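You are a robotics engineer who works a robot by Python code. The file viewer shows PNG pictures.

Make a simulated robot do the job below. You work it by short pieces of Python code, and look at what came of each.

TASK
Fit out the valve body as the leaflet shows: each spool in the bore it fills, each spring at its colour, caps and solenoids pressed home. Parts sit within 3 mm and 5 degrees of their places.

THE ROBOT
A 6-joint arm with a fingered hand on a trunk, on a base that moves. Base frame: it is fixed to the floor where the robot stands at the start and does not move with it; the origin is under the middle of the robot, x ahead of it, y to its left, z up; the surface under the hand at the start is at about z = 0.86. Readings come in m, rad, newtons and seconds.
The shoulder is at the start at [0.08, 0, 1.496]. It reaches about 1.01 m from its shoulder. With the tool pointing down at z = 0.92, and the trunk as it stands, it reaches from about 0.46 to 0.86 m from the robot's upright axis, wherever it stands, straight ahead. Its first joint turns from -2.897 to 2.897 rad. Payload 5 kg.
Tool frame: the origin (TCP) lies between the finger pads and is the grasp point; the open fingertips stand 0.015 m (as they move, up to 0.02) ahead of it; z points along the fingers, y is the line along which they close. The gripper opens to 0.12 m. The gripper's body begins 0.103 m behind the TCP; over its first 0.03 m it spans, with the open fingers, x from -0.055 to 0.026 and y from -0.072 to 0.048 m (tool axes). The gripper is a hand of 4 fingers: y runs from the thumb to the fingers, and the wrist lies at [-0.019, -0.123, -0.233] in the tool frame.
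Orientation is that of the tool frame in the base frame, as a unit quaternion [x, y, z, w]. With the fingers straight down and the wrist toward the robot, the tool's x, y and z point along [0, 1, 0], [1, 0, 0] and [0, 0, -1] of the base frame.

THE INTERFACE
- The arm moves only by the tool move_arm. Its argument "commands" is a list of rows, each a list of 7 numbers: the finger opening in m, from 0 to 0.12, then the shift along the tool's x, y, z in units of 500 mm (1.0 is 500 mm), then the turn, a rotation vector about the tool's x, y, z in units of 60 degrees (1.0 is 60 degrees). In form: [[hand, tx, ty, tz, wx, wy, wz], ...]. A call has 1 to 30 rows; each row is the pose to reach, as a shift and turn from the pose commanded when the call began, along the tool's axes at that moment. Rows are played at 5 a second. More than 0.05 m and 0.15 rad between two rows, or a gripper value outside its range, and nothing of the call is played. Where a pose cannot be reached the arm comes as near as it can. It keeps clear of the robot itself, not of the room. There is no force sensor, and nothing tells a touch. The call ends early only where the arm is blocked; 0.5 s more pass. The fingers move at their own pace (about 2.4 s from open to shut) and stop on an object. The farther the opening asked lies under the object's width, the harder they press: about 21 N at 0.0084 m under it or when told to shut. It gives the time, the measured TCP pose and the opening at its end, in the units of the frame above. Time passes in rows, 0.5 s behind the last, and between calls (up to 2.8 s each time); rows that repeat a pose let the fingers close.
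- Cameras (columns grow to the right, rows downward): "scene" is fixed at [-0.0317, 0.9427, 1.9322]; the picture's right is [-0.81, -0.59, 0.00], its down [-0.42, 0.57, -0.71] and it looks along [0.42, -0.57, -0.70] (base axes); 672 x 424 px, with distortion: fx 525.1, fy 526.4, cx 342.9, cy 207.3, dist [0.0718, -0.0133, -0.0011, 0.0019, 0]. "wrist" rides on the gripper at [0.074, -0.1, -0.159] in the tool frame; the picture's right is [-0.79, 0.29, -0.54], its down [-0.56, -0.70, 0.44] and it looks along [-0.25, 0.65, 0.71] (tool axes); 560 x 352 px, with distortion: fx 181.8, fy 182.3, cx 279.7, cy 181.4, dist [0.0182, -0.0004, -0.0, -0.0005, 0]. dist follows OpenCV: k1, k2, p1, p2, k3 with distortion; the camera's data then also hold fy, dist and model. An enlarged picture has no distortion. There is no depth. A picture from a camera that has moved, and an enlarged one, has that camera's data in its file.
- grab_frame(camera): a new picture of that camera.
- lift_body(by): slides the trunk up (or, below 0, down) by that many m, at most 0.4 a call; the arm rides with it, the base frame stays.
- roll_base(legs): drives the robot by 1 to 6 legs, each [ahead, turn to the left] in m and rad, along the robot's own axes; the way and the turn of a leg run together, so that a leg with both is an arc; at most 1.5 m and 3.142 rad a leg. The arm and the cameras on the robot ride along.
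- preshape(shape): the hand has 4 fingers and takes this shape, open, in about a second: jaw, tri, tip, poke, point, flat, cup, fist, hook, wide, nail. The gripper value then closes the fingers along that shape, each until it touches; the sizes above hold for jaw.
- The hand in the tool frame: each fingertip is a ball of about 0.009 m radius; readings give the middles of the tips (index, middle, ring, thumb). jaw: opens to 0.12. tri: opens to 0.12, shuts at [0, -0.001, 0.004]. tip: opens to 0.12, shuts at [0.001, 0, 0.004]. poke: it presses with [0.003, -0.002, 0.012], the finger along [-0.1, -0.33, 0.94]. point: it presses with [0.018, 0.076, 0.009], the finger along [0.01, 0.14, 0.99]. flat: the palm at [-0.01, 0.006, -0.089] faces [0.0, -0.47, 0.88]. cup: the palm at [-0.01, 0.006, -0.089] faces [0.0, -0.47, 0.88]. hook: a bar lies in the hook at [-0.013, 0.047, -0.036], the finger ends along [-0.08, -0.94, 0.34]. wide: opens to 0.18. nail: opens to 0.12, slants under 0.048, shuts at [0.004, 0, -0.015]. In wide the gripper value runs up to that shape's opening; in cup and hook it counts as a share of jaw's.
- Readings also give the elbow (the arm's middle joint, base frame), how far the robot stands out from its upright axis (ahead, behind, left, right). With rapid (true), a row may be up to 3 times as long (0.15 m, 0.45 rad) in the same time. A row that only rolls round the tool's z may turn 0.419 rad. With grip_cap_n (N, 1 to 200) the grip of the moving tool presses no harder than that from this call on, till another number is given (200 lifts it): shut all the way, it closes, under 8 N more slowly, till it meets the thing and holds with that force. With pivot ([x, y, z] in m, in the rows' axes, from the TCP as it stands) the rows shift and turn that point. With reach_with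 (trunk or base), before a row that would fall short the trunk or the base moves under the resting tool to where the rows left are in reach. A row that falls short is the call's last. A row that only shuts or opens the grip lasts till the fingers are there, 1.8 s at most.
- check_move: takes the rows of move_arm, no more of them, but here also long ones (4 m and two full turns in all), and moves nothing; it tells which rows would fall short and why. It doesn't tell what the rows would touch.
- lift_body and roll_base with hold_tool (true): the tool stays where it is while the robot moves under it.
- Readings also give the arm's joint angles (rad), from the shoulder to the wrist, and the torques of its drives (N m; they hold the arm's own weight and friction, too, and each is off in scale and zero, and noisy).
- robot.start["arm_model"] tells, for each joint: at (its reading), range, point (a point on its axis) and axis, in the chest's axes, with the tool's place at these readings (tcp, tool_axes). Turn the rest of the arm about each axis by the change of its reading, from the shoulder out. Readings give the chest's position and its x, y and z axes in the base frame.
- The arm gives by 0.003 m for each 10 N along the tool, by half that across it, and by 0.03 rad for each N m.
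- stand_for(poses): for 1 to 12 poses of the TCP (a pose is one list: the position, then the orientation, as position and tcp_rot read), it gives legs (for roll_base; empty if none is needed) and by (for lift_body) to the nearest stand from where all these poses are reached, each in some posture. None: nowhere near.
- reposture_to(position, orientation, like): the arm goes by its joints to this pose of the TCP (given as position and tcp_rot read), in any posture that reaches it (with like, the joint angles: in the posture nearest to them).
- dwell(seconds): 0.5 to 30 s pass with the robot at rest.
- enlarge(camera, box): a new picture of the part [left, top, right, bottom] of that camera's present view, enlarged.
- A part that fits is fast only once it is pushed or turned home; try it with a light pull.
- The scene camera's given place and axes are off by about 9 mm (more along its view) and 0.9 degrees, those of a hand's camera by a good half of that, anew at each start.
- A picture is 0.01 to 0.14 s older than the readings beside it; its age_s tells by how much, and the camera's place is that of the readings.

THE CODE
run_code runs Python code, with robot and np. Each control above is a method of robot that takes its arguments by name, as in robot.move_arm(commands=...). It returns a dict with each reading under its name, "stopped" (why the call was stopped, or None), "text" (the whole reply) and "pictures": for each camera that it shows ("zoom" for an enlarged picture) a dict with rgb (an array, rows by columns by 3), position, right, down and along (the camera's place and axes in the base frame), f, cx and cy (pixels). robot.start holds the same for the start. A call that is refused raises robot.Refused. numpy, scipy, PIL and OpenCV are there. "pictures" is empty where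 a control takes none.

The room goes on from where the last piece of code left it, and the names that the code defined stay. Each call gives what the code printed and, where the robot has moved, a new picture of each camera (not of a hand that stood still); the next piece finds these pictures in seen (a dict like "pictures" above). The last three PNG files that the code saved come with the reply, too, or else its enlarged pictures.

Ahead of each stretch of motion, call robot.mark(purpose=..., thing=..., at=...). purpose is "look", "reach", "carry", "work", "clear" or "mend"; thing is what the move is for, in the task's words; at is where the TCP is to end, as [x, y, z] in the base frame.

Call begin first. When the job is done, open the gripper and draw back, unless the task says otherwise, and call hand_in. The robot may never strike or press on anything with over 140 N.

Request:
begin()

```text
The code runs in /workdir/runs/start0.
time: 0.0
position: [0.6396, -0.3207, 1.1849]
tcp_rot: [0.707, 0.707, 0.0, 0.0]
width: 0.1194
shape: jaw
fingertips: [[0.0074, 0.0682, 0.0044], [-0.0139, 0.0693, 0.0049], [-0.0356, 0.0689, 0.0005], [0.0002, -0.0689, 0.0021]]
joint angles: [0.663, 0.681, 0.0, 1.681, 0.391, -1.808, -0.461]
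joint torques: [-1.6, 26.54, -0.31, 7.29, 0.7, 1.0, 0.07]
elbow: [0.3071, -0.1754, 1.2034]
trunk travel left (down, up): [-0.775, 0.065]
robot x, y, heading: [-0.0029, -0.0017, 0.001]
stands out: [0.731, 0.296, 0.338, 0.393]
chest position: [-0.001, -0.0002, 1.4963]
chest axes: [[1.0, 0.0, -0.0001], [0.0, 1.0, 0.0001], [0.0001, -0.0001, 1.0]]
at 0 s; pictures: scene, wrist
```

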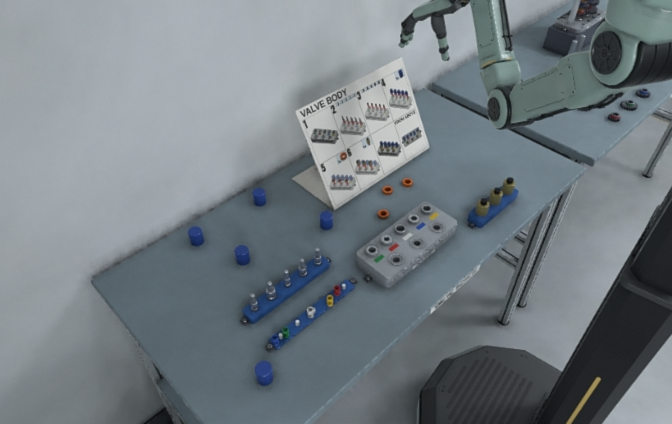

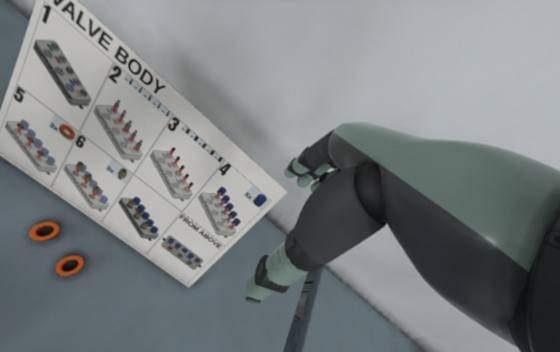

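```python
from PIL import Image
import json
print({k:v for k,v in robot.start.items() if k not in('pictures',)})
for k,v in robot.start['pictures'].items():
    print(k,{a:b for a,b in v.items() if a!='rgb'})
def zoom(cam,box,name):
    r=robot.enlarge(camera=cam,box=box)
    p=r['pictures']['zoom']
    Image.fromarray(p['rgb']).save(name)
    return p
z1=zoom('scene',[290,50,440,215],'z1.png')
print({a:b for a,b in z1.items() if a!='rgb'},z1['rgb'].shape)
z2=zoom('wrist',[0,0,150,150],'z2.png')
z3=zoom('wrist',[130,90,290,250],'z3.png')
```

```text
{'stopped': None, 'text': 'time: 0.0\nposition: [0.6396, -0.3207, 1.1849]\ntcp_rot: [0.707, 0.707, 0.0, 0.0]\nwidth: 0.1194\nshape: jaw\nfingertips: [[0.0074, 0.0682, 0.0044], [-0.0139, 0.0693, 0.0049], [-0.0356, 0.0689, 0.0005], [0.0002, -0.0689, 0.0021]]\njoint angles: [0.663, 0.681, 0.0, 1.681, 0.391, -1.808, -0.461]\njoint torques: [-1.6, 26.54, -0.31, 7.29, 0.7, 1.0, 0.07]\nelbow: [0.3071, -0.1754, 1.2034]\ntrunk travel left (down, up): [-0.775, 0.065]\nrobot x, y, heading: [-0.0029, -0.0017, 0.001]\nstands out: [0.731, 0.296, 0.338, 0.393]\nchest position: [-0.001, -0.0002, 1.4963]\nchest axes: [[1.0, 0.0, -0.0001], [0.0, 1.0, 0.0001], [0.0001, -0.0001, 1.0]]', 'time': 0.0, 'position': [0.6396, -0.3207, 1.1849], 'tcp_rot': [0.707, 0.707, 0.0, 0.0], 'width': 0.1194, 'shape': 'jaw', 'fingertips': [[0.0074, 0.0682, 0.0044], [-0.0139, 0.0693, 0.0049], [-0.0356, 0.0689, 0.0005], [0.0002, -0.0689, 0.0021]], 'joint angles': [0.663, 0.681, 0.0, 1.681, 0.391, -1.808, -0.461], 'joint torques': [-1.6, 26.54, -0.31, 7.29, 0.7, 1.0, 0.07], 'elbow': [0.3071, -0.1754, 1.2034], 'trunk travel left (down, up)': [-0.775, 0.065], 'robot x, y, heading': [-0.0029, -0.0017, 0.001], 'stands out': [0.731, 0.296, 0.338, 0.393], 'chest position':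 [-0.001, -0.0002, 1.4963], 'chest axes': [[1.0, 0.0, -0.0001], [0.0, 1.0, 0.0001], [0.0001, -0.0001, 1.0]], 'arm_model': {'at': [0.66305, 0.6812, 0.0, 1.6811, 0.39078, -1.80781, -0.46129], 'range': [[-2.86234, 2.86234], [-1.15192, 2.16421], [0.0, 0.0], [0.03491, 2.56563], [-2.86234, 2.86234], [-2.00713, 2.00713], [-3.00197, 3.00197]], 'point': [[0.0798, 0.0002, 0.1051], [0.0799, 0.0002, 0.0001], [0.1405, -0.0472, -0.0948], [0.3056, -0.1762, -0.2918], [0.3876, -0.2402, -0.2416], [0.5156, -0.3401, -0.0771], [0.5577, -0.3401, -0.133]], 'axis': [[0.0001, -0.0001, -1.0], [-0.6155, -0.7881, 0.0], [0.0, 0.0, 0.0], [-0.6155, -0.7881, 0.0], [0.5538, -0.4325, 0.7115], [-0.3556, -0.8955, -0.2676], [0.6019, -0.0003, -0.7986]], 'slides': [False, False, False, False, False, False, False], 'tcp': [0.6385, -0.3208, -0.3101], 'tool_axes': [[0.0001, 1.0, -0.0004], [1.0, -0.0001, 0.0001], [0.0001, -0.0004, -1.0]]}}
scene {'position': array([-0.0317,  0.9427,  1.9322]), 'right': array([-0.8073, -0.5902,  0.    ]), 'down': array([-0.4157,  0.5686, -0.7098]), 'along': array([ 0.419 , -0.573 , -0.7044]), 'f': 525.1, 'cx': 342.9, 'cy': 207.3, 'fy': 526.4, 'dist': array([ 0.0718, -0.0133, -0.0011,  0.0019,  0.    ]), 'model': 'radial', 'age_s': 0.041}
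wrist {'position': array([ 0.5381, -0.2474,  1.3443]), 'right': array([ 0.2874, -0.7891,  0.543 ]), 'down': array([-0.7003, -0.5598, -0.4429]), 'along': array([ 0.6534, -0.253 , -0.7135]), 'f': 181.8, 'cx': 279.7, 'cy': 181.4, 'fy': 182.3, 'dist': array([ 0.0182, -0.0004, -0.    , -0.0005,  0.    ]), 'model': 'radial', 'age_s': 0.036}
{'position': array([-0.0317,  0.9427,  1.9322]), 'right': array([-0.8073, -0.5902,  0.    ]), 'down': array([-0.4157,  0.5686, -0.7098]), 'along': array([ 0.419 , -0.573 , -0.7044]), 'f': 1357.0, 'cx': 279.2, 'cy': 402.5, 'age_s': 0.041} (422, 672, 3)
at 0 s; pictures: z1.png, z2.png, z3.png
```

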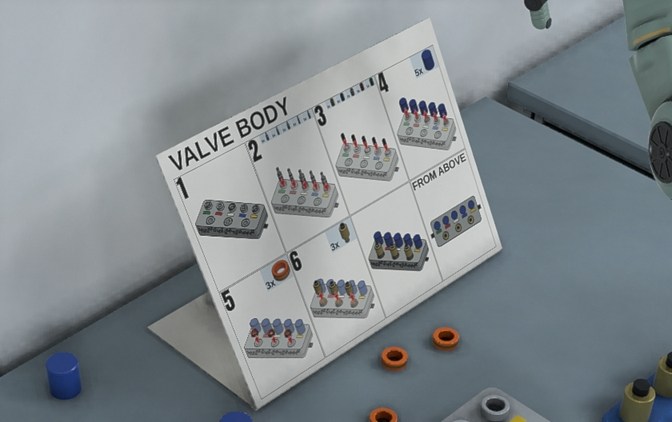

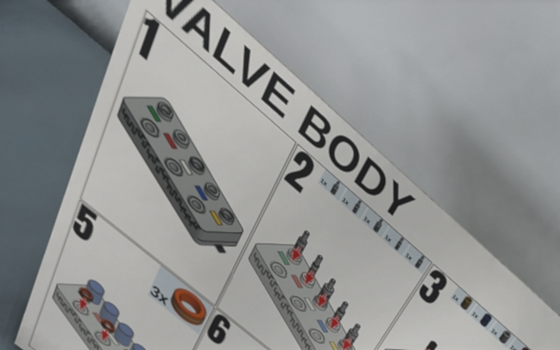

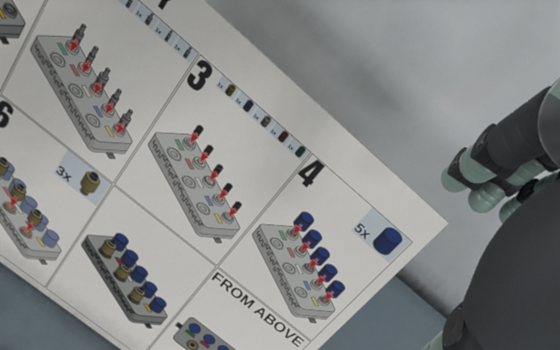

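```python
zb=zoom('scene',[350,195,462,290],'z1.png')
zs=zoom('scene',[232,240,342,330],'z2.png')
zp=zoom('scene',[258,270,366,356],'z3.png')
```

```text
at 0 s; pictures: z1.png, z2.png, z3.png
```

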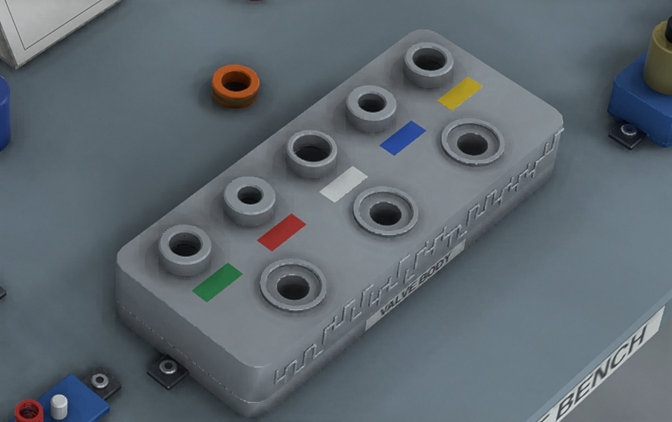

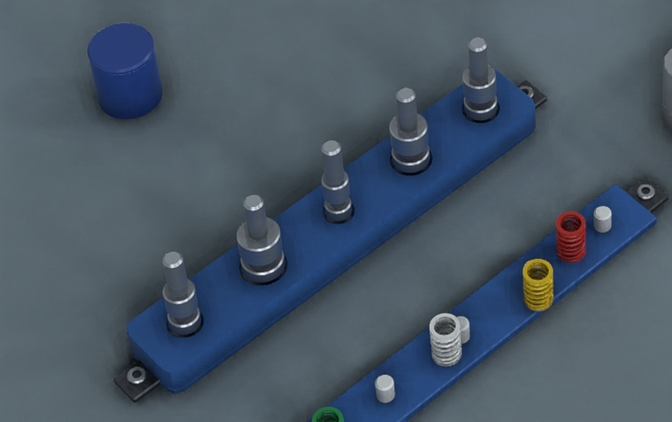

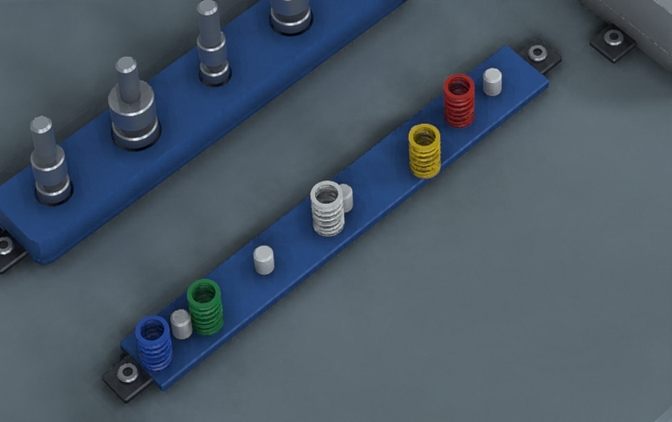

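```python
za=zoom('scene',[262,315,318,355],'z1.png')
zb2=zoom('scene',[302,275,362,325],'z2.png')
zc=zoom('scene',[455,168,530,235],'z3.png')
for z in (za,zb2,zc): print({a:b for a,b in z.items() if a!='rgb'},z['rgb'].shape)
```

```text
{'position': array([-0.0317,  0.9427,  1.9322]), 'right': array([-0.8073, -0.5902,  0.    ]), 'down': array([-0.4157,  0.5686, -0.7098]), 'along': array([ 0.419 , -0.573 , -0.7044]), 'f': 5595.7, 'cx': 898.1, 'cy': -1141.0, 'age_s': 0.041} (422, 672, 3)
{'position': array([-0.0317,  0.9427,  1.9322]), 'right': array([-0.8073, -0.5902,  0.    ]), 'down': array([-0.4157,  0.5686, -0.7098]), 'along': array([ 0.419 , -0.573 , -0.7044]), 'f': 4471.0, 'cx': 428.8, 'cy': -574.9, 'age_s': 0.041} (422, 672, 3)
{'position': array([-0.0317,  0.9427,  1.9322]), 'right': array([-0.8073, -0.5902,  0.    ]), 'down': array([-0.4157,  0.5686, -0.7098]), 'along': array([ 0.419 , -0.573 , -0.7044]), 'f': 3334.1, 'cx': -605.9, 'cy': 247.4, 'age_s': 0.041} (422, 672, 3)
at 0 s; pictures: z1.png, z2.png, z3.png
```

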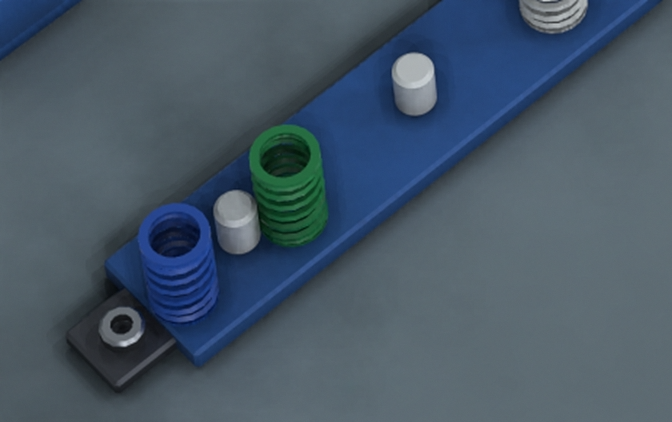

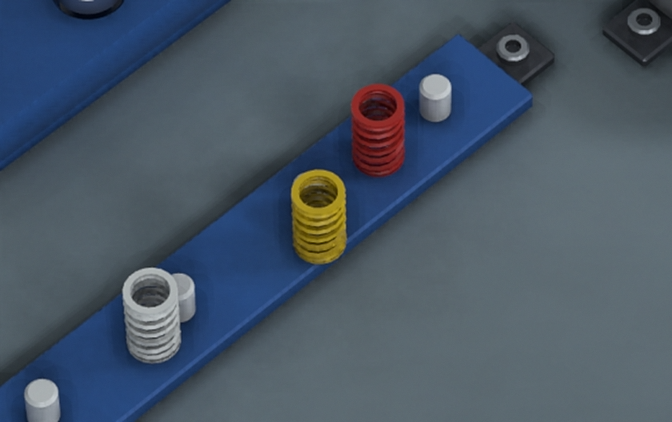

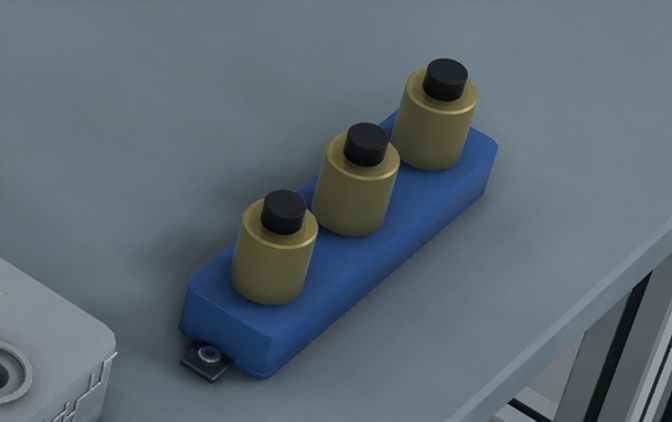

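```python
_=zoom('wrist',[85,60,185,170],'z1.png')
_=zoom('wrist',[0,85,140,225],'z2.png')
_=zoom('wrist',[105,180,235,285],'z3.png')
```

```text
at 0 s; pictures: z1.png, z2.png, z3.png
```

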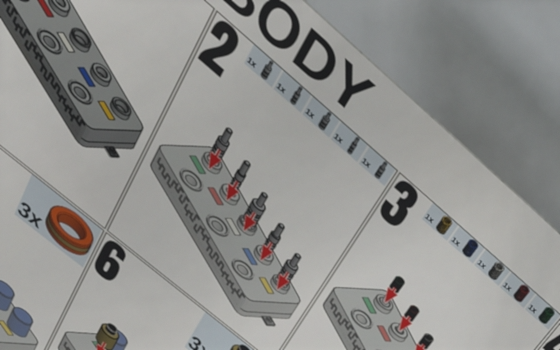

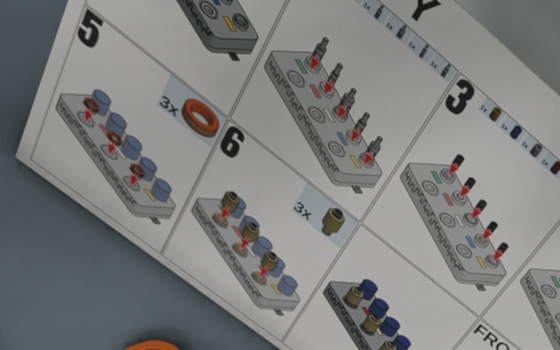

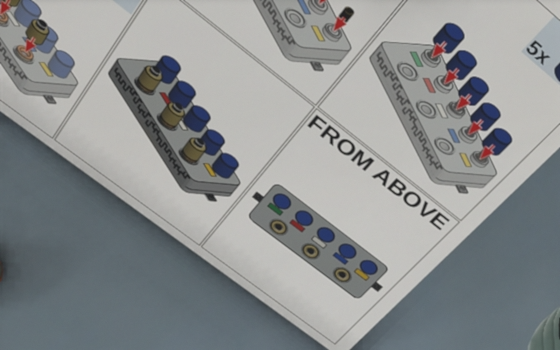

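```python
_=zoom('scene',[325,78,397,140],'z1.png')
_=zoom('scene',[322,135,402,200],'z2.png')
_=zoom('scene',[372,62,432,165],'z3.png')
```

```text
at 0 s; pictures: z1.png, z2.png, z3.png
```

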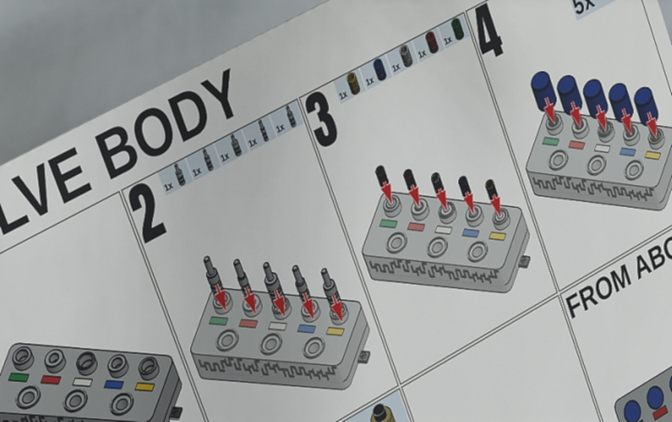

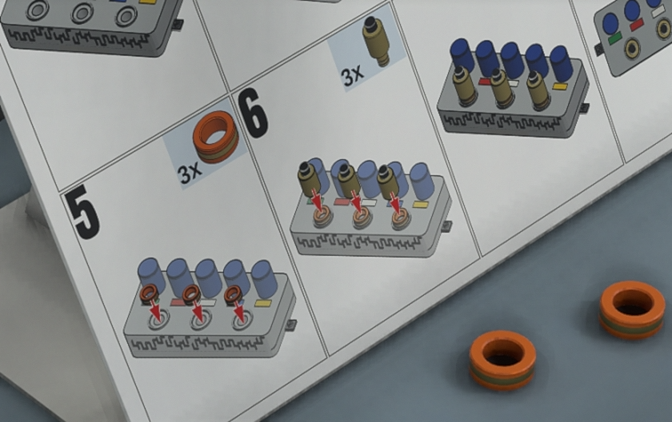

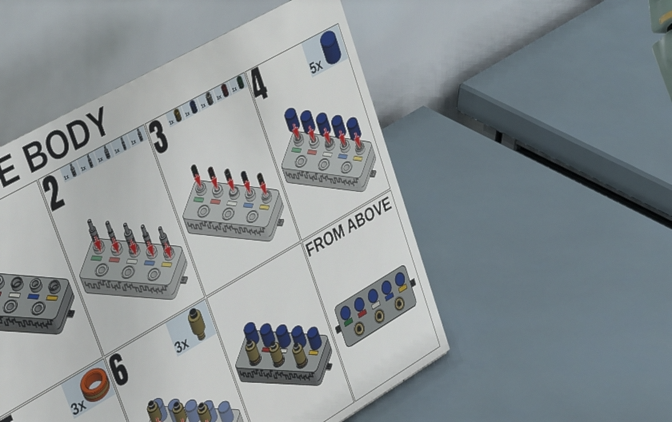

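```python
import cv2
from scipy.spatial.transform import Rotation as Rot
def Rc(p): return np.array([p['right'],p['down'],p['along']],float).T
def ray(p,u,v):
    if 'dist' in p and p.get('dist') is not None:
        K=np.array([[p['f'],0,p['cx']],[0,p.get('fy',p['f']),p['cy']],[0,0,1]])
        xy=cv2.undistortPoints(np.array([[[u,v]]],float),K,np.array(p['dist']))[0,0]
    else: xy=np.array([(u-p['cx'])/p['f'],(v-p['cy'])/p['f']])
    d=Rc(p)@np.array([xy[0],xy[1],1.]); return np.array(p['position'],float),d/np.linalg.norm(d)
def onz(p,u,v,z):
    o,d=ray(p,u,v); return o+d*(z-o[2])/d[2]
def proj(p,X):
    X=np.atleast_2d(np.array(X,float)); c=(X-p['position'])@Rc(p); x=c[:,0]/c[:,2]; y=c[:,1]/c[:,2]
    if 'dist' in p and p.get('dist') is not None:
        k1,k2,p1,p2,k3=p['dist']; r2=x*x+y*y; s=1+k1*r2+k2*r2**2+k3*r2**3
        x,y=x*s+2*p1*x*y+p2*(r2+2*x*x), y*s+p1*(r2+2*y*y)+2*p2*x*y
    return np.c_[p['f']*x+p['cx'],p.get('fy',p['f'])*y+p['cy']].squeeze()
S0=robot.start['pictures']['scene']; W0=robot.start['pictures']['wrist']
np.set_printoptions(precision=4,suppress=True,linewidth=160)
for n,uv in dict(g=(185,241),r=(249,194),w=(311,147),b=(371,101),y=(429,59)).items(): print('bore',n,onz(zb,*uv,0.91))
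for n,uv in dict(a=(294,283),b=(386,209),c=(473,139)).items(): print('port',n,onz(zb,*uv,0.905))
for i,uv in enumerate([(184,322),(263,266),(339,210),(411,160),(482,109)]): print('spool',i,onz(zs,*uv,0.885))
for n,uv in dict(b=(155,358),g=(206,323),w=(329,224),y=(426,167),r=(459,117)).items(): print('spring',n,onz(zp,*uv,0.868))
for uv in [(259,202),(196,241),(242,260),(326,225),(264,379)]: print('cap',onz(S0,*uv,0.86))
for uv in [(387,190),(407,183),(383,214)]: print('ring',onz(S0,*uv,0.865))
for uv in [(268,275),(352,210),(428,145)]: print('sol',onz(zc,*uv,0.885))
for uv in [(91,279),(585,168),(310,423),(430,88)]: print('table',onz(S0,*uv,0.86))
for uv in [(334,209),(430,148),(292,179)]: print('leaflet',onz(S0,*uv,0.86))
```

```text
bore g [0.427  0.1899 0.91  ]
bore r [0.4169 0.1379 0.91  ]
bore w [0.4075 0.0845 0.91  ]
bore b [0.3982 0.0305 0.91  ]
bore y [ 0.3878 -0.0219  0.91  ]
port a [0.3619 0.1757 0.905 ]
port b [0.3482 0.0966 0.905 ]
port c [0.3346 0.0173 0.905 ]
spool 0 [0.5594 0.488  0.885 ]
spool 1 [0.5501 0.4389 0.885 ]
spool 2 [0.5418 0.3888 0.885 ]
spool 3 [0.5322 0.3411 0.885 ]
spool 4 [0.5232 0.2914 0.885 ]
spring b [0.4676 0.5208 0.868 ]
spring g [0.4606 0.4929 0.868 ]
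spring w [0.4483 0.4166 0.868 ]
spring y [0.4305 0.3629 0.868 ]
spring r [0.4352 0.3293 0.868 ]
cap [0.8172 0.1977 0.86  ]
cap [0.8513 0.4103 0.86  ]
cap [0.7044 0.3854 0.86  ]
cap [0.6029 0.1552 0.86  ]
cap [0.433  0.5976 0.86  ]
ring [ 0.5401 -0.0619  0.865 ]
ring [ 0.5082 -0.1235  0.865 ]
ring [0.495 0.029 0.865]
sol [ 0.269  -0.1232  0.885 ]
sol [ 0.2566 -0.1835  0.885 ]
sol [ 0.2466 -0.2439  0.885 ]
table [0.9672 0.6516 0.86  ]
table [ 0.1056 -0.507   0.86  ]
table [0.2932 0.6125 0.86  ]
table [ 0.7157 -0.6285  0.86  ]
leaflet [0.6227 0.0913 0.86  ]
leaflet [ 0.5386 -0.3174  0.86  ]
leaflet [0.8044 0.0635 0.86  ]
at 0 s; pictures: none, as the robot has not moved
```

```python
zh=zoom('scene',[385,0,485,70],'z1.png')
zw=zoom('wrist',[225,130,365,320],'z2.png')
def qdown(yaw):
    R=Rot.from_euler('z',yaw,degrees=True).as_matrix()@np.array([[0,1,0],[1,0,0],[0,0,-1.]])
    return R
def pose7(p,yaw): return [float(a) for a in p]+[float(a) for a in Rot.from_matrix(qdown(yaw)).as_quat()]
bores=[[0.427,0.19,0.94],[0.388,-0.022,0.94]]
print(robot.stand_for(poses=[pose7(p,0) for p in bores+[[0.56,0.488,0.93],[0.468,0.52,0.89],[0.435,0.33,0.89]]])['text'])
print(robot.stand_for(poses=[pose7(p,0) for p in bores+[[0.335,0.017,0.92],[0.247,-0.244,0.93],[0.269,-0.123,0.93],[0.56,0.488,0.93]]])['text'])
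print(robot.stand_for(poses=[pose7(p,0) for p in bores]+[pose7(p,25) for p in [[0.85,0.41,0.89],[0.817,0.198,0.89]]])['text'])
```

```text
legs: [[0.0, -1.571], [-0.075, 0.0], [0.0, 1.571]]
by: -0.1
legs: [[0.0, -1.107], [-0.1677, 0.0], [0.0, 1.107]]
by: -0.1
legs: [[0.0, 0.588], [0.2704, 0.0], [0.0, -0.588]]
by: 0.0
at 0 s; pictures: scene, wrist, z1.png, z2.png
```

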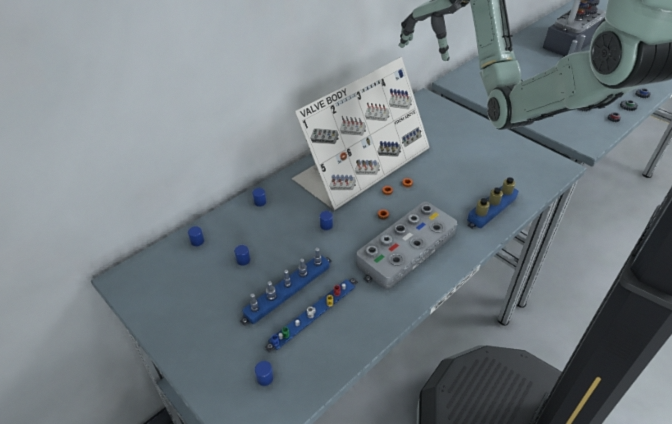

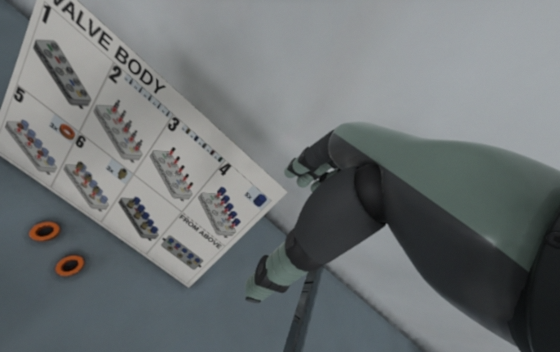

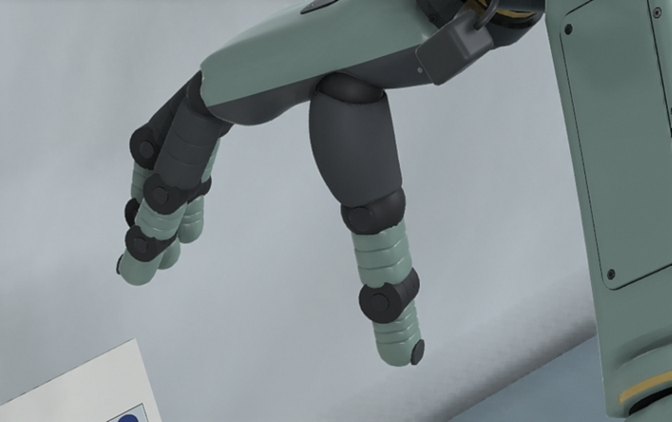

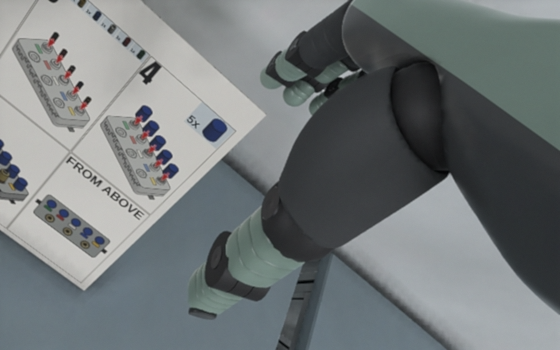

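```python
AM=robot.start['arm_model']
q0=np.array(AM['at']); PT=np.array(AM['point']); AX=np.array(AM['axis']); RG=np.array(AM['range'])
print(np.array(AM['tool_axes']))
def fk(q,allpts=False):
    R=np.eye(3); t=np.zeros(3); pts=[]
    for i in range(7):
        pts.append(R@PT[i]+t)
        if i==2: continue
        Ri=Rot.from_rotvec(AX[i]/np.linalg.norm(AX[i])*(q[i]-q0[i])).as_matrix()
        t=t+R@(PT[i]-Ri@PT[i]); R=R@Ri
    p=R@np.array(AM['tcp'])+t; Rt=R@np.array(AM['tool_axes']).T
    return (p,Rt,np.array(pts)) if allpts else (p,Rt)
from scipy.optimize import least_squares
IDX=[0,1,3,4,5,6]
def ik(p,R,chest,qi=None):
    qi=q0.copy() if qi is None else np.array(qi,float)
    def f(x):
        q=qi.copy(); q[IDX]=x; pp,RR=fk(q)
        return np.r_[pp+chest-p,0.3*Rot.from_matrix(RR@R.T).as_rotvec()]
    s=least_squares(f,np.clip(qi[IDX],RG[IDX,0]+1e-3,RG[IDX,1]-1e-3),bounds=(RG[IDX,0],RG[IDX,1]))
    q=qi.copy(); q[IDX]=s.x; return q,np.linalg.norm(s.fun)
T={'boreG':[0.427,0.19,0.95],'boreGup':[0.427,0.19,1.02],'boreY':[0.388,-0.022,0.93],'boreYup':[0.388,-0.022,1.02],'portC':[0.335,0.017,0.92],'portCup':[0.335,0.017,1.02],'sol':[0.247,-0.244,0.93],'sol0':[0.269,-0.123,1.0],'sp0':[0.56,0.488,0.93],'sprB':[0.468,0.52,0.89],'capfar':[0.85,0.41,0.89],'cap2':[0.817,0.198,0.89],'cap3':[0.704,0.385,0.89],'cap5':[0.433,0.6,0.89]}
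for chest in ([-0.12,0,1.496],[-0.12,0,1.35]):
  for yaw in (-10,20):
    print(chest,yaw)
    for k,p in T.items():
        q,e=ik(np.array(p),qdown(yaw),np.array(chest)); print('  ',k,q.round(2),round(e,4),'elbow',(fk(q,True)[2][3]+chest).round(2))
```

```text
[[ 0.0001  1.     -0.0004]
 [ 1.     -0.0001  0.0001]
 [ 0.0001 -0.0004 -1.    ]]
[-0.12, 0, 1.496] -10
   boreG [-0.51  0.06  0.    1.89 -0.39 -1.44  0.63] 0.0 elbow [0.01 0.03 1.09]
   boreGup [-0.51  0.12  0.    2.03 -0.39 -1.63  0.56] 0.0 elbow [0.04 0.04 1.1 ]
   boreY [ 0.07 -0.17  0.    2.07 -0.07 -1.26  0.11] 0.0 elbow [-0.07  0.    1.09]
   boreYup [ 0.07 -0.08  0.    2.27 -0.07 -1.55  0.09] 0.0 elbow [-0.03 -0.    1.09]
   portC [-0.08 -0.31  0.    2.16 -0.16 -1.22  0.26] 0.0 elbow [-0.13 -0.01  1.1 ]
   portCup [-0.08 -0.22  0.    2.4  -0.15 -1.55  0.2 ] 0.0 elbow [-0.09 -0.    1.09]
   sol [ 0.98 -0.2   0.    2.1   0.45 -1.43 -0.76] 0.0 elbow [-0.06  0.04  1.09]
   sol0 [ 0.58 -0.33  0.    2.42  0.24 -1.49 -0.35] 0.0 elbow [-0.12  0.05  1.1 ]
   sp0 [-0.8   1.02  0.    0.21 -0.66 -0.93  1.3 ] 0.0074 elbow [0.22 0.26 1.32]
   sprB [-0.94  0.87  0.    0.4  -0.67 -1.05  1.39] 0.0 elbow [0.16 0.27 1.26]
   capfar [-0.47  1.02  0.    0.21 -0.61 -0.55  1.04] 0.1742 elbow [0.29 0.17 1.32]
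   cap2 [-0.26  0.99  0.    0.21 -0.47 -0.54  0.76] 0.0857 elbow [0.31 0.09 1.31]
   cap3 [-0.55  0.98  0.    0.21 -0.62 -0.68  1.1 ] 0.061 elbow [0.27 0.19 1.3 ]
   cap5 [-1.04  0.97  0.    0.21 -0.71 -0.99  1.55] 0.0318 elbow [0.14 0.31 1.3 ]
[-0.12, 0, 1.496] 20
   boreG [-0.35  0.03  0.    1.93  0.   -1.31 -0.  ] 0.0 elbow [0.01 0.02 1.09]
   boreGup [-0.35  0.1   0.    2.07  0.   -1.52 -0.  ] 0.0 elbow [0.03 0.03 1.09]
   boreY [ 0.25 -0.1   0.    2.01  0.36 -1.37 -0.58] 0.0 elbow [-0.04  0.    1.09]
   boreYup [ 0.25 -0.02  0.    2.21  0.35 -1.63 -0.48] 0.0 elbow [-0.01 -0.01  1.09]
   portC [ 0.16 -0.26  0.    2.12  0.31 -1.29 -0.51] 0.0 elbow [-0.11  0.01  1.09]
   portCup [ 0.16 -0.17  0.    2.35  0.3  -1.6  -0.41] 0.0 elbow [-0.07  0.    1.09]
   sol [ 1.04 -0.05  0.    1.95  0.64 -1.73 -1.23] 0.0 elbow [-0.03 -0.02  1.09]
   sol0 [ 0.74 -0.19  0.    2.31  0.57 -1.75 -0.88] 0.0 elbow [-0.07  0.03  1.09]
   sp0 [-0.72  0.79  0.    0.67 -0.29 -0.87  0.49] 0.0 elbow [0.2  0.21 1.24]
   sprB [-0.86  0.64  0.    0.84 -0.37 -0.93  0.65] 0.0 elbow [0.14 0.21 1.19]
   capfar [-0.42  1.02  0.    0.21 -0.15 -0.39  0.2 ] 0.1663 elbow [0.29 0.15 1.32]
   cap2 [-0.19  0.99  0.    0.21  0.16 -0.45 -0.26] 0.0866 elbow [0.32 0.07 1.31]
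   cap3 [-0.47  0.98  0.    0.21 -0.16 -0.48  0.25] 0.0489 elbow [0.28 0.16 1.3 ]
   cap5 [-0.98  0.91  0.    0.3  -0.55 -0.74  0.95] 0.0 elbow [0.15 0.29 1.28]
[-0.12, 0, 1.35] -10
   boreG [-0.51  0.23  0.    2.15 -0.41 -1.83  0.47] 0.0 elbow [0.07 0.06 0.96]
   boreGup [-0.51  0.36  0.    2.22 -0.44 -2.01  0.38] 0.0034 elbow [0.12 0.09 0.98]
   boreY [ 0.07  0.01  0.    2.37 -0.07 -1.74  0.08] 0.0 elbow [ 0.   -0.    0.94]
   boreYup [ 0.07  0.19  0.    2.49 -0.07 -2.01  0.06] 0.01 elbow [ 0.07 -0.01  0.96]
   portC [-0.08 -0.14  0.    2.49 -0.15 -1.72  0.18] 0.0 elbow [-0.06 -0.    0.94]
   portCup [-0.08  0.09  0.    2.57 -0.17 -2.01  0.13] 0.0288 elbow [0.04 0.01 0.95]
   sol [ 0.98 -0.02  0.    2.41  0.47 -1.87 -0.54] 0.0 elbow [-0.02 -0.02  0.94]
   sol0 [ 0.61  0.02  0.    2.57  0.31 -2.01 -0.22] 0.0389 elbow [-0.   -0.03  0.94]
   sp0 [-0.8   0.9   0.    0.89 -0.53 -1.41  0.96] 0.0 elbow [0.2  0.25 1.13]
   sprB [-0.94  0.76  0.    1.05 -0.57 -1.5   1.06] 0.0 elbow [0.14 0.25 1.08]
   capfar [-0.48  1.18  0.    0.21 -0.51 -0.71  0.92] 0.1257 elbow [0.31 0.18 1.23]
   cap2 [-0.26  1.17  0.    0.21 -0.37 -0.75  0.63] 0.0355 elbow [0.34 0.1  1.23]
   cap3 [-0.56  1.17  0.    0.21 -0.52 -0.92  0.96] 0.0117 elbow [0.29 0.21 1.23]
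   cap5 [-1.05  0.95  0.    0.66 -0.61 -1.4   1.26] 0.0 elbow [0.14 0.31 1.15]
[-0.12, 0, 1.35] 20
   boreG [-0.35  0.21  0.    2.19  0.   -1.75 -0.  ] 0.0 elbow [0.07 0.04 0.96]
   boreGup [-0.35  0.35  0.    2.26  0.   -1.96 -0.  ] 0.0 elbow [0.12 0.06 0.98]
   boreY [ 0.25  0.06  0.    2.3   0.36 -1.8  -0.42] 0.0 elbow [ 0.02 -0.02  0.95]
   boreYup [ 0.26  0.22  0.    2.42  0.4  -2.01 -0.31] 0.0153 elbow [ 0.08 -0.03  0.96]
   portC [ 0.16 -0.09  0.    2.44  0.3  -1.76 -0.36] 0.0 elbow [-0.04 -0.    0.94]
   portCup [ 0.17  0.09  0.    2.57  0.36 -2.01 -0.26] 0.0229 elbow [ 0.03 -0.01  0.95]
   sol [ 1.04  0.07  0.    2.24  0.73 -2.01 -0.95] 0.0179 elbow [-0.01 -0.06  0.95]
   sol0 [ 0.74 -0.02  0.    2.56  0.67 -2.01 -0.62] 0.0365 elbow [-0.02 -0.02  0.94]
   sp0 [-0.72  0.79  0.    1.1  -0.23 -1.29  0.36] 0.0 elbow [0.2  0.21 1.09]
   sprB [-0.86  0.64  0.    1.26 -0.3  -1.34  0.49] 0.0 elbow [0.14 0.21 1.05]
   capfar [-0.42  1.18  0.    0.21 -0.1  -0.57  0.15] 0.1166 elbow [0.32 0.16 1.23]
   cap2 [-0.18  1.17  0.    0.21  0.14 -0.68 -0.23] 0.0364 elbow [0.34 0.07 1.23]
   cap3 [-0.47  1.09  0.    0.37 -0.1  -0.82  0.17] 0.0 elbow [0.3  0.17 1.2 ]
   cap5 [-0.98  0.77  0.    1.03 -0.38 -1.27  0.64] 0.0 elbow [0.13 0.26 1.08]
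at 0 s; pictures: none, as the robot has not moved
```

```python
CUR={'p':np.array([0.6396,-0.3207,1.1849]),'R':qdown(0),'w':0.12}
def row_to(p,R,w,cur=None):
    cur=cur or CUR
    t=cur['R'].T@(np.array(p)-cur['p'])/0.5
    rv=Rot.from_matrix(cur['R'].T@R).as_rotvec()/np.radians(60)
    return [float(w)]+[float(a) for a in t]+[float(a) for a in rv]
r=robot.check_move(commands=[row_to([0.55,0,1.15],qdown(0),0.12),row_to([0.335+0.12,0.017,0.92],qdown(0),0.12)])
print(r['text']); print(r.keys())
r=robot.check_move(commands=[row_to([0.55,0,1.15],qdown(0),0.12),row_to([0.335+0.17,0.017,0.92],qdown(0),0.12)])
print(r['text'])
```

```text
would fall short: row 2 (row 2: the arm would meet the robot's body; short by 0.003 m and 0.0 rad; the last pose is in reach with the trunk moved by -0.05 m; with reach_with the robot looks for a place from which the rows are in reach)
fingertips at the last pose, as now bent (base frame): [[0.522, 0.025, 0.917], [0.523, 0.003, 0.916], [0.523, -0.019, 0.921], [0.385, 0.017, 0.919]]
dict_keys(['stopped', 'text', 'would fall short', 'fingertips at the last pose, as now bent (base frame)', 'pictures'])
every row is in reach
fingertips at the last pose, as now bent (base frame): [[0.572, 0.025, 0.917], [0.573, 0.003, 0.916], [0.573, -0.019, 0.921], [0.435, 0.017, 0.919]]
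at 0 s; pictures: scene, wrist
```

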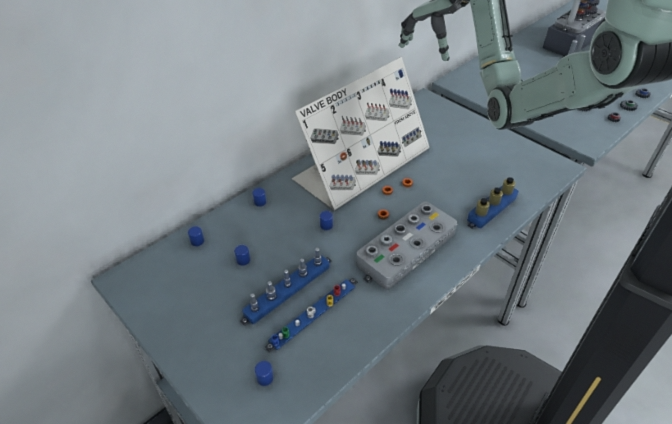

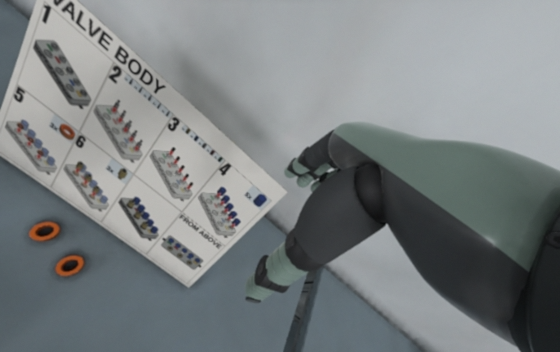

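```python
def ok(p,yaw,bx,dz):
    r=robot.check_move(commands=[row_to([0.6,0,1.1],qdown(0),0.12),row_to(np.array(p)-[bx,0,dz],qdown(yaw),0.12)])
    return 'every row is in reach' in r['text']
import time
t0=time.time()
for bx,dz in ((-0.12,-0.06),(-0.15,-0.06),(-0.12,-0.1),(-0.15,-0.1)):
    for yaw in (-10,20):
        print(bx,dz,yaw,[k for k,p in T.items() if k not in('capfar','cap2') and not ok(p,yaw,bx,dz)],round(time.time()-t0))
```

```text
-0.12 -0.06 -10 ['cap3', 'cap5'] 2
-0.12 -0.06 20 ['cap3'] 3
-0.15 -0.06 -10 ['cap3', 'cap5'] 5
-0.15 -0.06 20 ['cap3'] 6
-0.12 -0.1 -10 ['portCup', 'sol0', 'cap3'] 8
-0.12 -0.1 20 ['sol0', 'cap3'] 9
-0.15 -0.1 -10 ['cap3', 'cap5'] 11
-0.15 -0.1 20 ['cap3'] 13
at 0 s; pictures: scene, wrist
```

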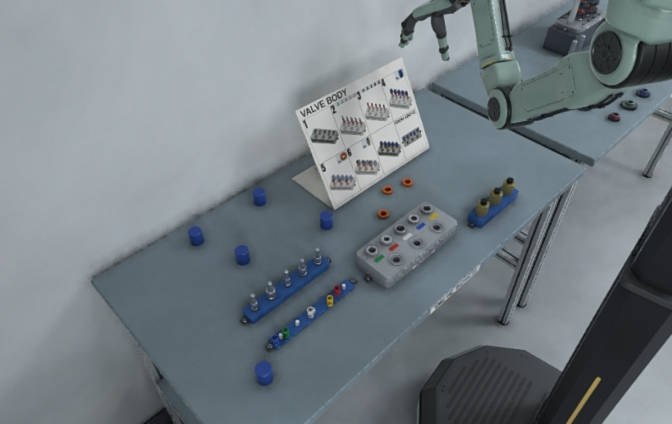

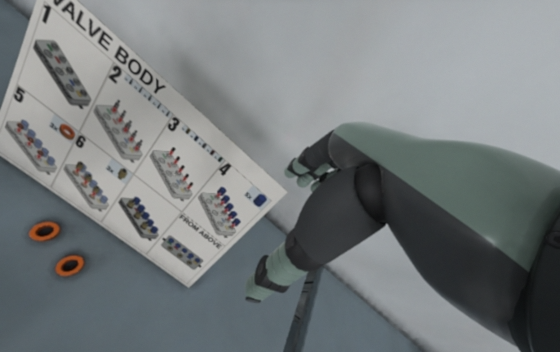

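```python
import pickle,os
IM={}
def grab(cam,box,name,save=None):
    r=robot.enlarge(camera=cam,box=[float(b) for b in box]); p=dict(r['pictures']['zoom']); p['cam']=cam; p['name']=name
    IM[name]=p
    if save: Image.fromarray(p['rgb']).save(save)
    return p
def sbox(c,w=112):
    h=w*424/672; u=min(max(c[0],w/2),672-w/2); v=min(max(c[1],h/2),424-h/2)
    return [u-w/2,v-h/2,u+w/2,v+h/2]
def wbox(c,w=93):
    h=w*352/560; u=min(max(c[0],w/2),560-w/2); v=min(max(c[1],h/2),352-h/2)
    return [u-w/2,v-h/2,u+w/2,v+h/2]
for n,c in dict(s_bodyL=(390,255),s_bodyR=(420,228),s_spool=(286,281),s_sprL=(295,325),s_sprR=(325,305),s_sol=(494,200),s_ring=(392,198),s_capA=(228,215),s_capB=(230,250),s_capC=(326,218),s_capD=(264,373),s_leafT=(400,80),s_leafL=(310,115),s_leafR=(420,140),s_hand=(425,35)).items():
    grab('scene',sbox(c),n)
for n,c in dict(w0_ring=(55,248),w0_leafTR=(270,195),w0_leafBR=(190,270),w0_leafBL=(40,160),w0_leafTL=(50,30),w0_tips=(300,175),w0_thumb=(260,285)).items():
    grab('wrist',wbox(c),n)
print(IM['s_spool']['f'],IM['w0_ring']['f'],IM['w0_ring']['rgb'].shape)
def show(name,fn,crop=None,s=2,grid=0):
    p=IM[name] if isinstance(name,str) else name
    im=p['rgb']; x0=y0=0
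    if crop: x0,y0,x1,y1=crop; im=im[y0:y1,x0:x1]
    im=cv2.resize(im,None,fx=s,fy=s,interpolation=cv2.INTER_CUBIC)
    Image.fromarray(im).save(fn)
show('s_spool','z1.png'); show('s_bodyL','z2.png'); show('s_capB','z3.png')
```

```text
3158.5 1105.7 (350, 560, 3)
at 0 s; pictures: z1.png, z2.png, z3.png
```

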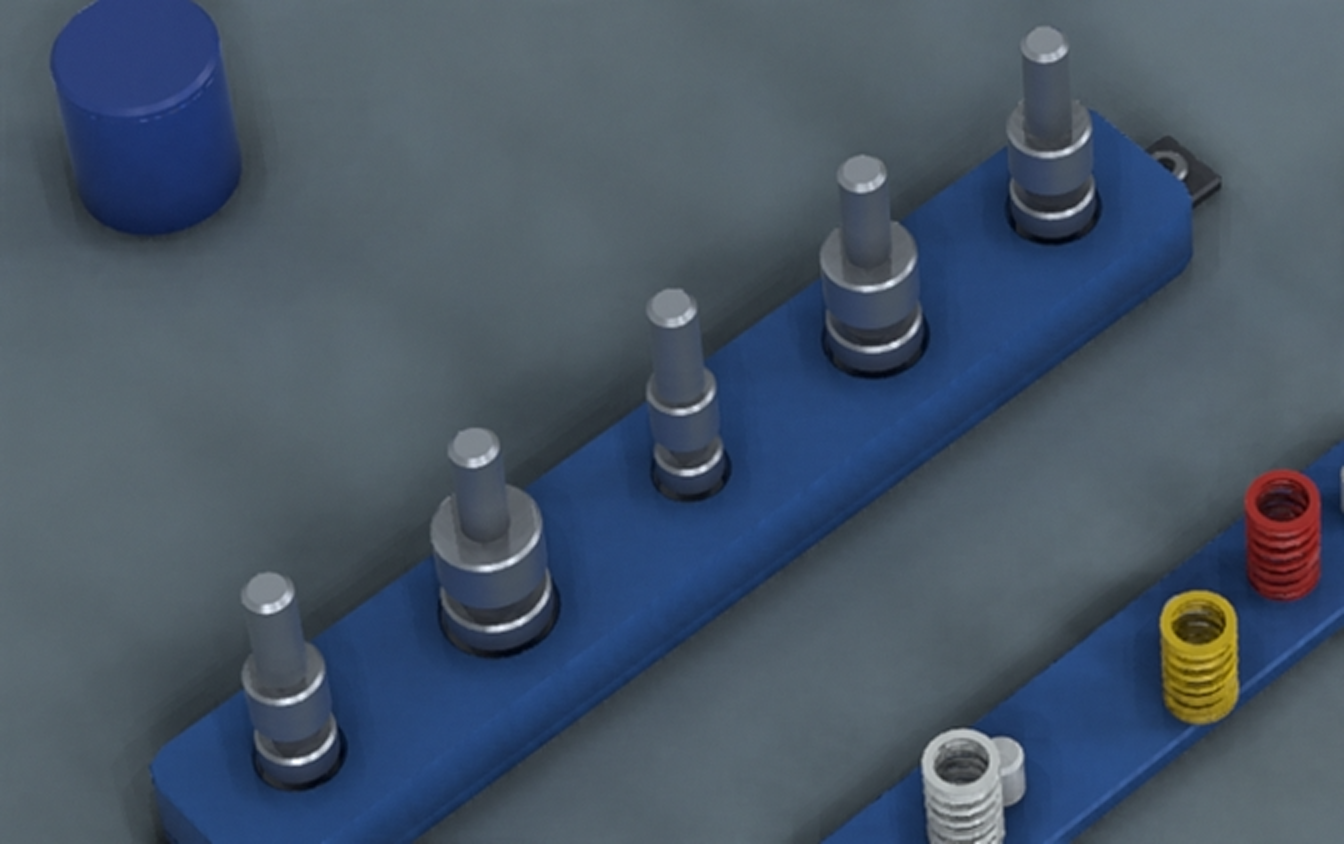

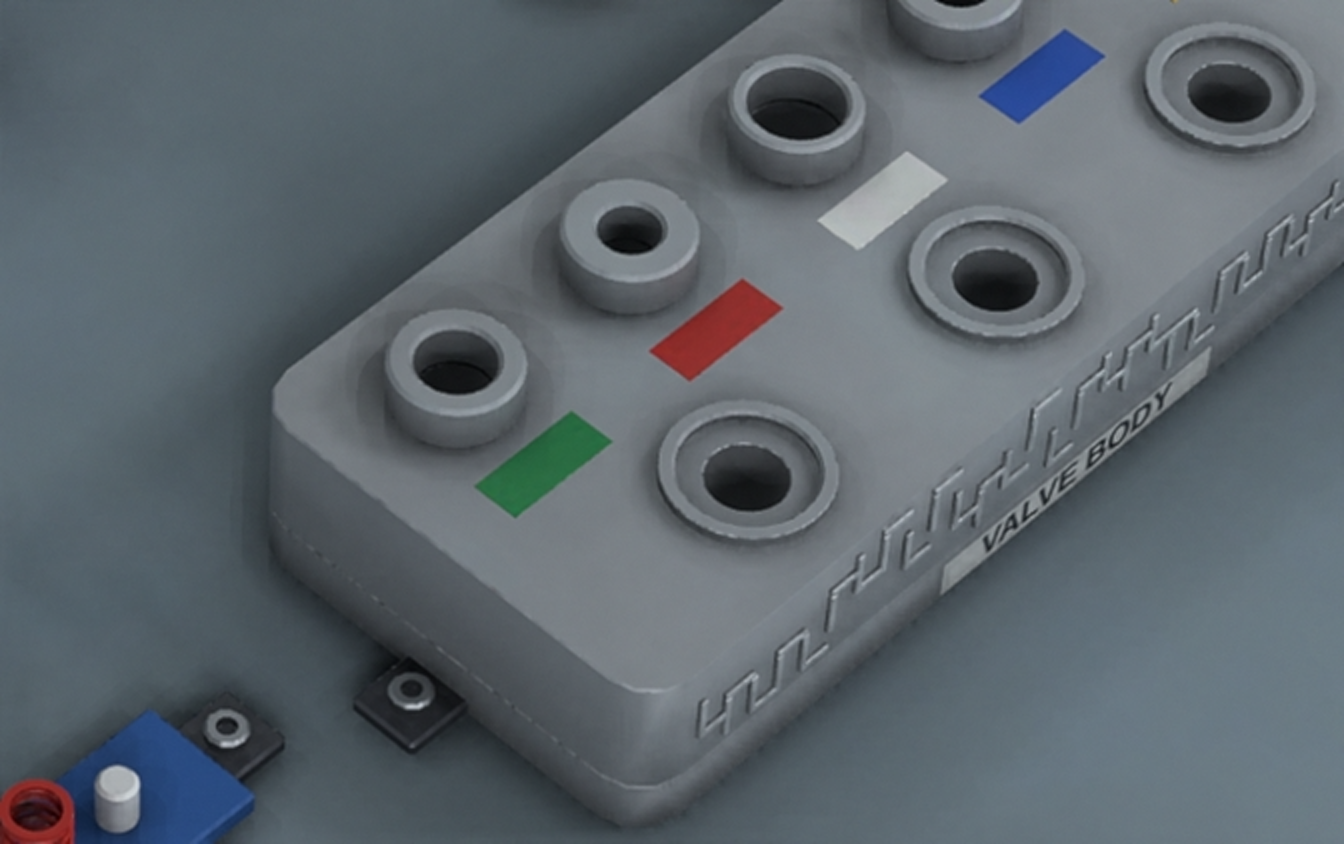

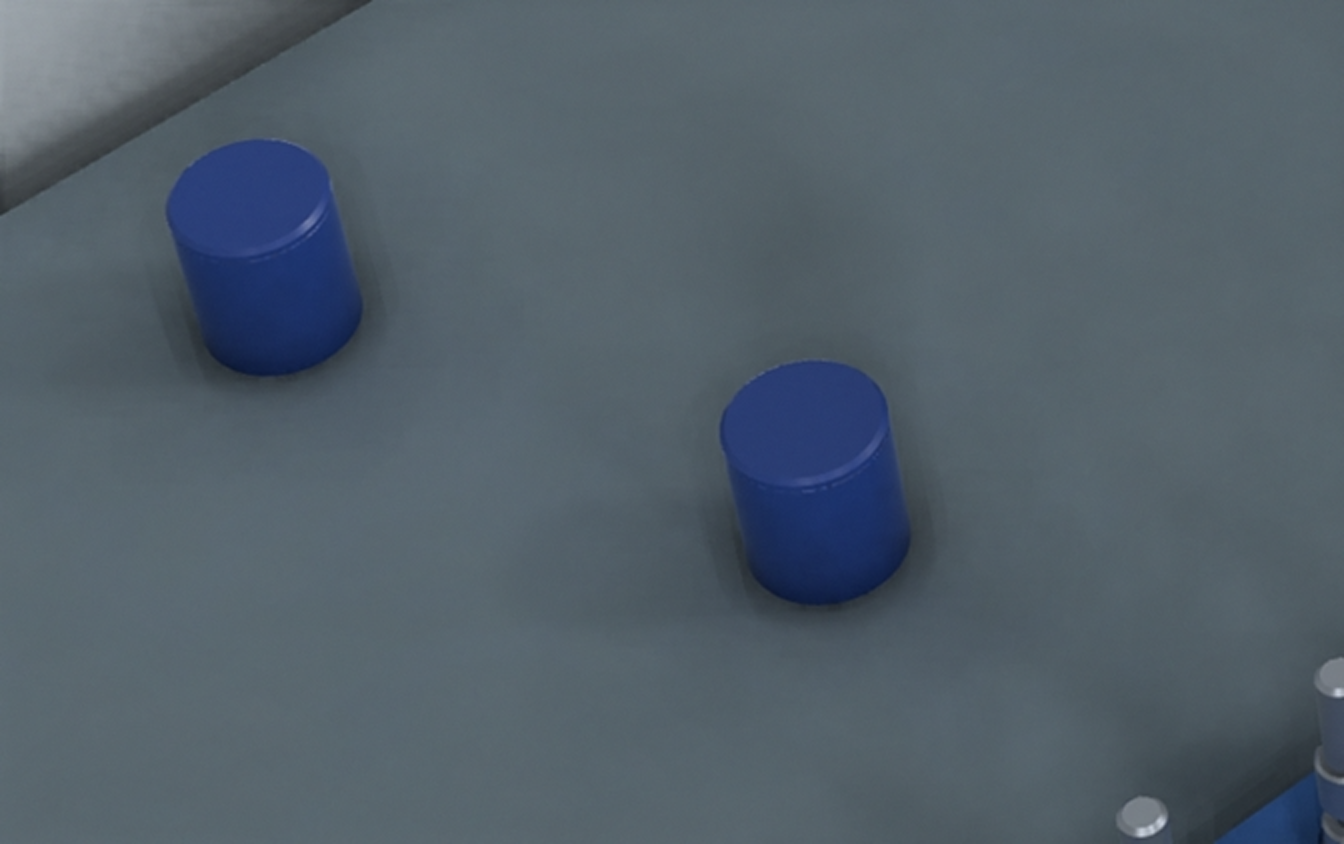

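```python
def tri(rays):
    A=np.zeros((3,3)); b=np.zeros(3)
    for o,d in rays:
        M=np.eye(3)-np.outer(d,d); A+=M; b+=M@o
    X=np.linalg.solve(A,b); return X,[np.linalg.norm((np.eye(3)-np.outer(d,d))@(X-o)) for o,d in rays]
print('TR',tri([ray(z1,430,18),ray(zw,265,114)]))
print('BR',tri([ray(z1,502,251),ray(zw,86,292)]))
print('ring',tri([ray(z1,446,334),ray(W0,69,265)]))
print('ring',tri([ray(z1,395,354),ray(W0,44,230)]))
print('index',tri([ray(zh,138,265),ray(zw,273,77)]), CUR['p']+qdown(0)@np.array([0.0074, 0.0682, 0.0044]))
print('thumb',tri([ray(zh,396,345),ray(zw,207,298)]), CUR['p']+qdown(0)@np.array([0.0002, -0.0689, 0.0021]))
```

```text
TR (array([ 0.6939, -0.3324,  1.1406]), [np.float64(0.016703079056517894), np.float64(0.01670307905651796)])
BR (array([ 0.5656, -0.3326,  0.8395]), [np.float64(0.016845094590268256), np.float64(0.016845094590268353)])
ring (array([ 0.5287, -0.1314,  0.8631]), [np.float64(0.015825693002164506), np.float64(0.015825693002164704)])
ring (array([ 0.5579, -0.0657,  0.8661]), [np.float64(0.016144620214292898), np.float64(0.016144620214292686)])
index (array([ 0.6759, -0.3029,  1.1978]), [np.float64(0.01410412715848863), np.float64(0.014104127158488638)]) [ 0.7078 -0.3133  1.1805]
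thumb (array([ 0.5589, -0.3352,  1.1669]), [np.float64(0.013626432261306026), np.float64(0.013626432261305856)]) [ 0.5707 -0.3205  1.1828]
at 0 s; pictures: none, as the robot has not moved
```

```python
LOG=[]
def rd(r,tag='',pr=True):
    global LAST
    LAST=r; LOG.append((tag,{k:v for k,v in r.items() if k!='pictures'}))
    if pr: print(tag,'t',r.get('time'),'p',r.get('position'),'q',r.get('tcp_rot'),'w',r.get('width'),'stop',r.get('stopped'),'base',r.get('robot x, y, heading'),'chest',r.get('chest position'))
    return r
robot.mark(purpose='reach',thing='spool (stand back to have the spools and the valve body in reach)',at=[0.5,-0.32,1.125])
r=rd(robot.roll_base(legs=[[-0.14,0.0]]),'back')
print(r['text'])
r=rd(robot.lift_body(by=-0.06),'down')
print(r['text'])
```

```text
back t 1.6 p [0.4997, -0.321, 1.1833] q [0.707, 0.707, -0.001, -0.001] w 0.12 stop None base [-0.1416, 0.0025, 0.002] chest [-0.1392, 0.0006, 1.4953]
time: 1.6
position: [0.4997, -0.321, 1.1833]
tcp_rot: [0.707, 0.707, -0.001, -0.001]
width: 0.12
shape: jaw
fingertips: [[0.0074, 0.0682, 0.0044], [-0.0139, 0.0693, 0.0049], [-0.0356, 0.0689, 0.0005], [0.0002, -0.0689, 0.0021]]
joint angles: [0.663, 0.681, 0.0, 1.681, 0.391, -1.808, -0.461]
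joint torques: [-2.38, 26.72, -0.51, 7.62, 0.66, 0.82, 0.01]
elbow: [0.1623, -0.1765, 1.2037]
trunk travel left (down, up): [-0.775, 0.065]
robot x, y, heading: [-0.1416, 0.0025, 0.002]
stands out: [0.733, 0.296, 0.338, 0.393]
chest position: [-0.1392, 0.0006, 1.4953]
chest axes: [[1.0, 0.0001, -0.0023], [-0.0001, 1.0, 0.0002], [0.0023, -0.0002, 1.0]]
down t 2.9 p [0.4958, -0.3204, 1.1255] q [0.707, 0.707, 0.0, 0.0] w 0.12 stop None base [-0.1416, 0.0025, 0.002] chest [-0.1418, -0.0015, 1.4366]
time: 2.9
position: [0.4958, -0.3204, 1.1255]
tcp_rot: [0.707, 0.707, 0.0, 0.0]
width: 0.12
shape: jaw
fingertips: [[0.0074, 0.0682, 0.0044], [-0.0139, 0.0693, 0.0049], [-0.0356, 0.0689, 0.0005], [0.0002, -0.0689, 0.0021]]
joint angles: [0.663, 0.679, 0.0, 1.682, 0.391, -1.806, -0.461]
joint torques: [-2.11, 26.44, -0.01, 7.44, 0.7, 1.16, 0.02]
elbow: [0.1632, -0.1757, 1.1425]
trunk travel left (down, up): [-0.715, 0.125]
robot x, y, heading: [-0.1416, 0.0025, 0.002]
stands out: [0.73, 0.296, 0.338, 0.392]
chest position: [-0.1418, -0.0015, 1.4366]
chest axes: [[1.0, 0.0, 0.0003], [0.0, 1.0, 0.0001], [-0.0003, -0.0001, 1.0]]
at 3 s; pictures: scene, wrist
```

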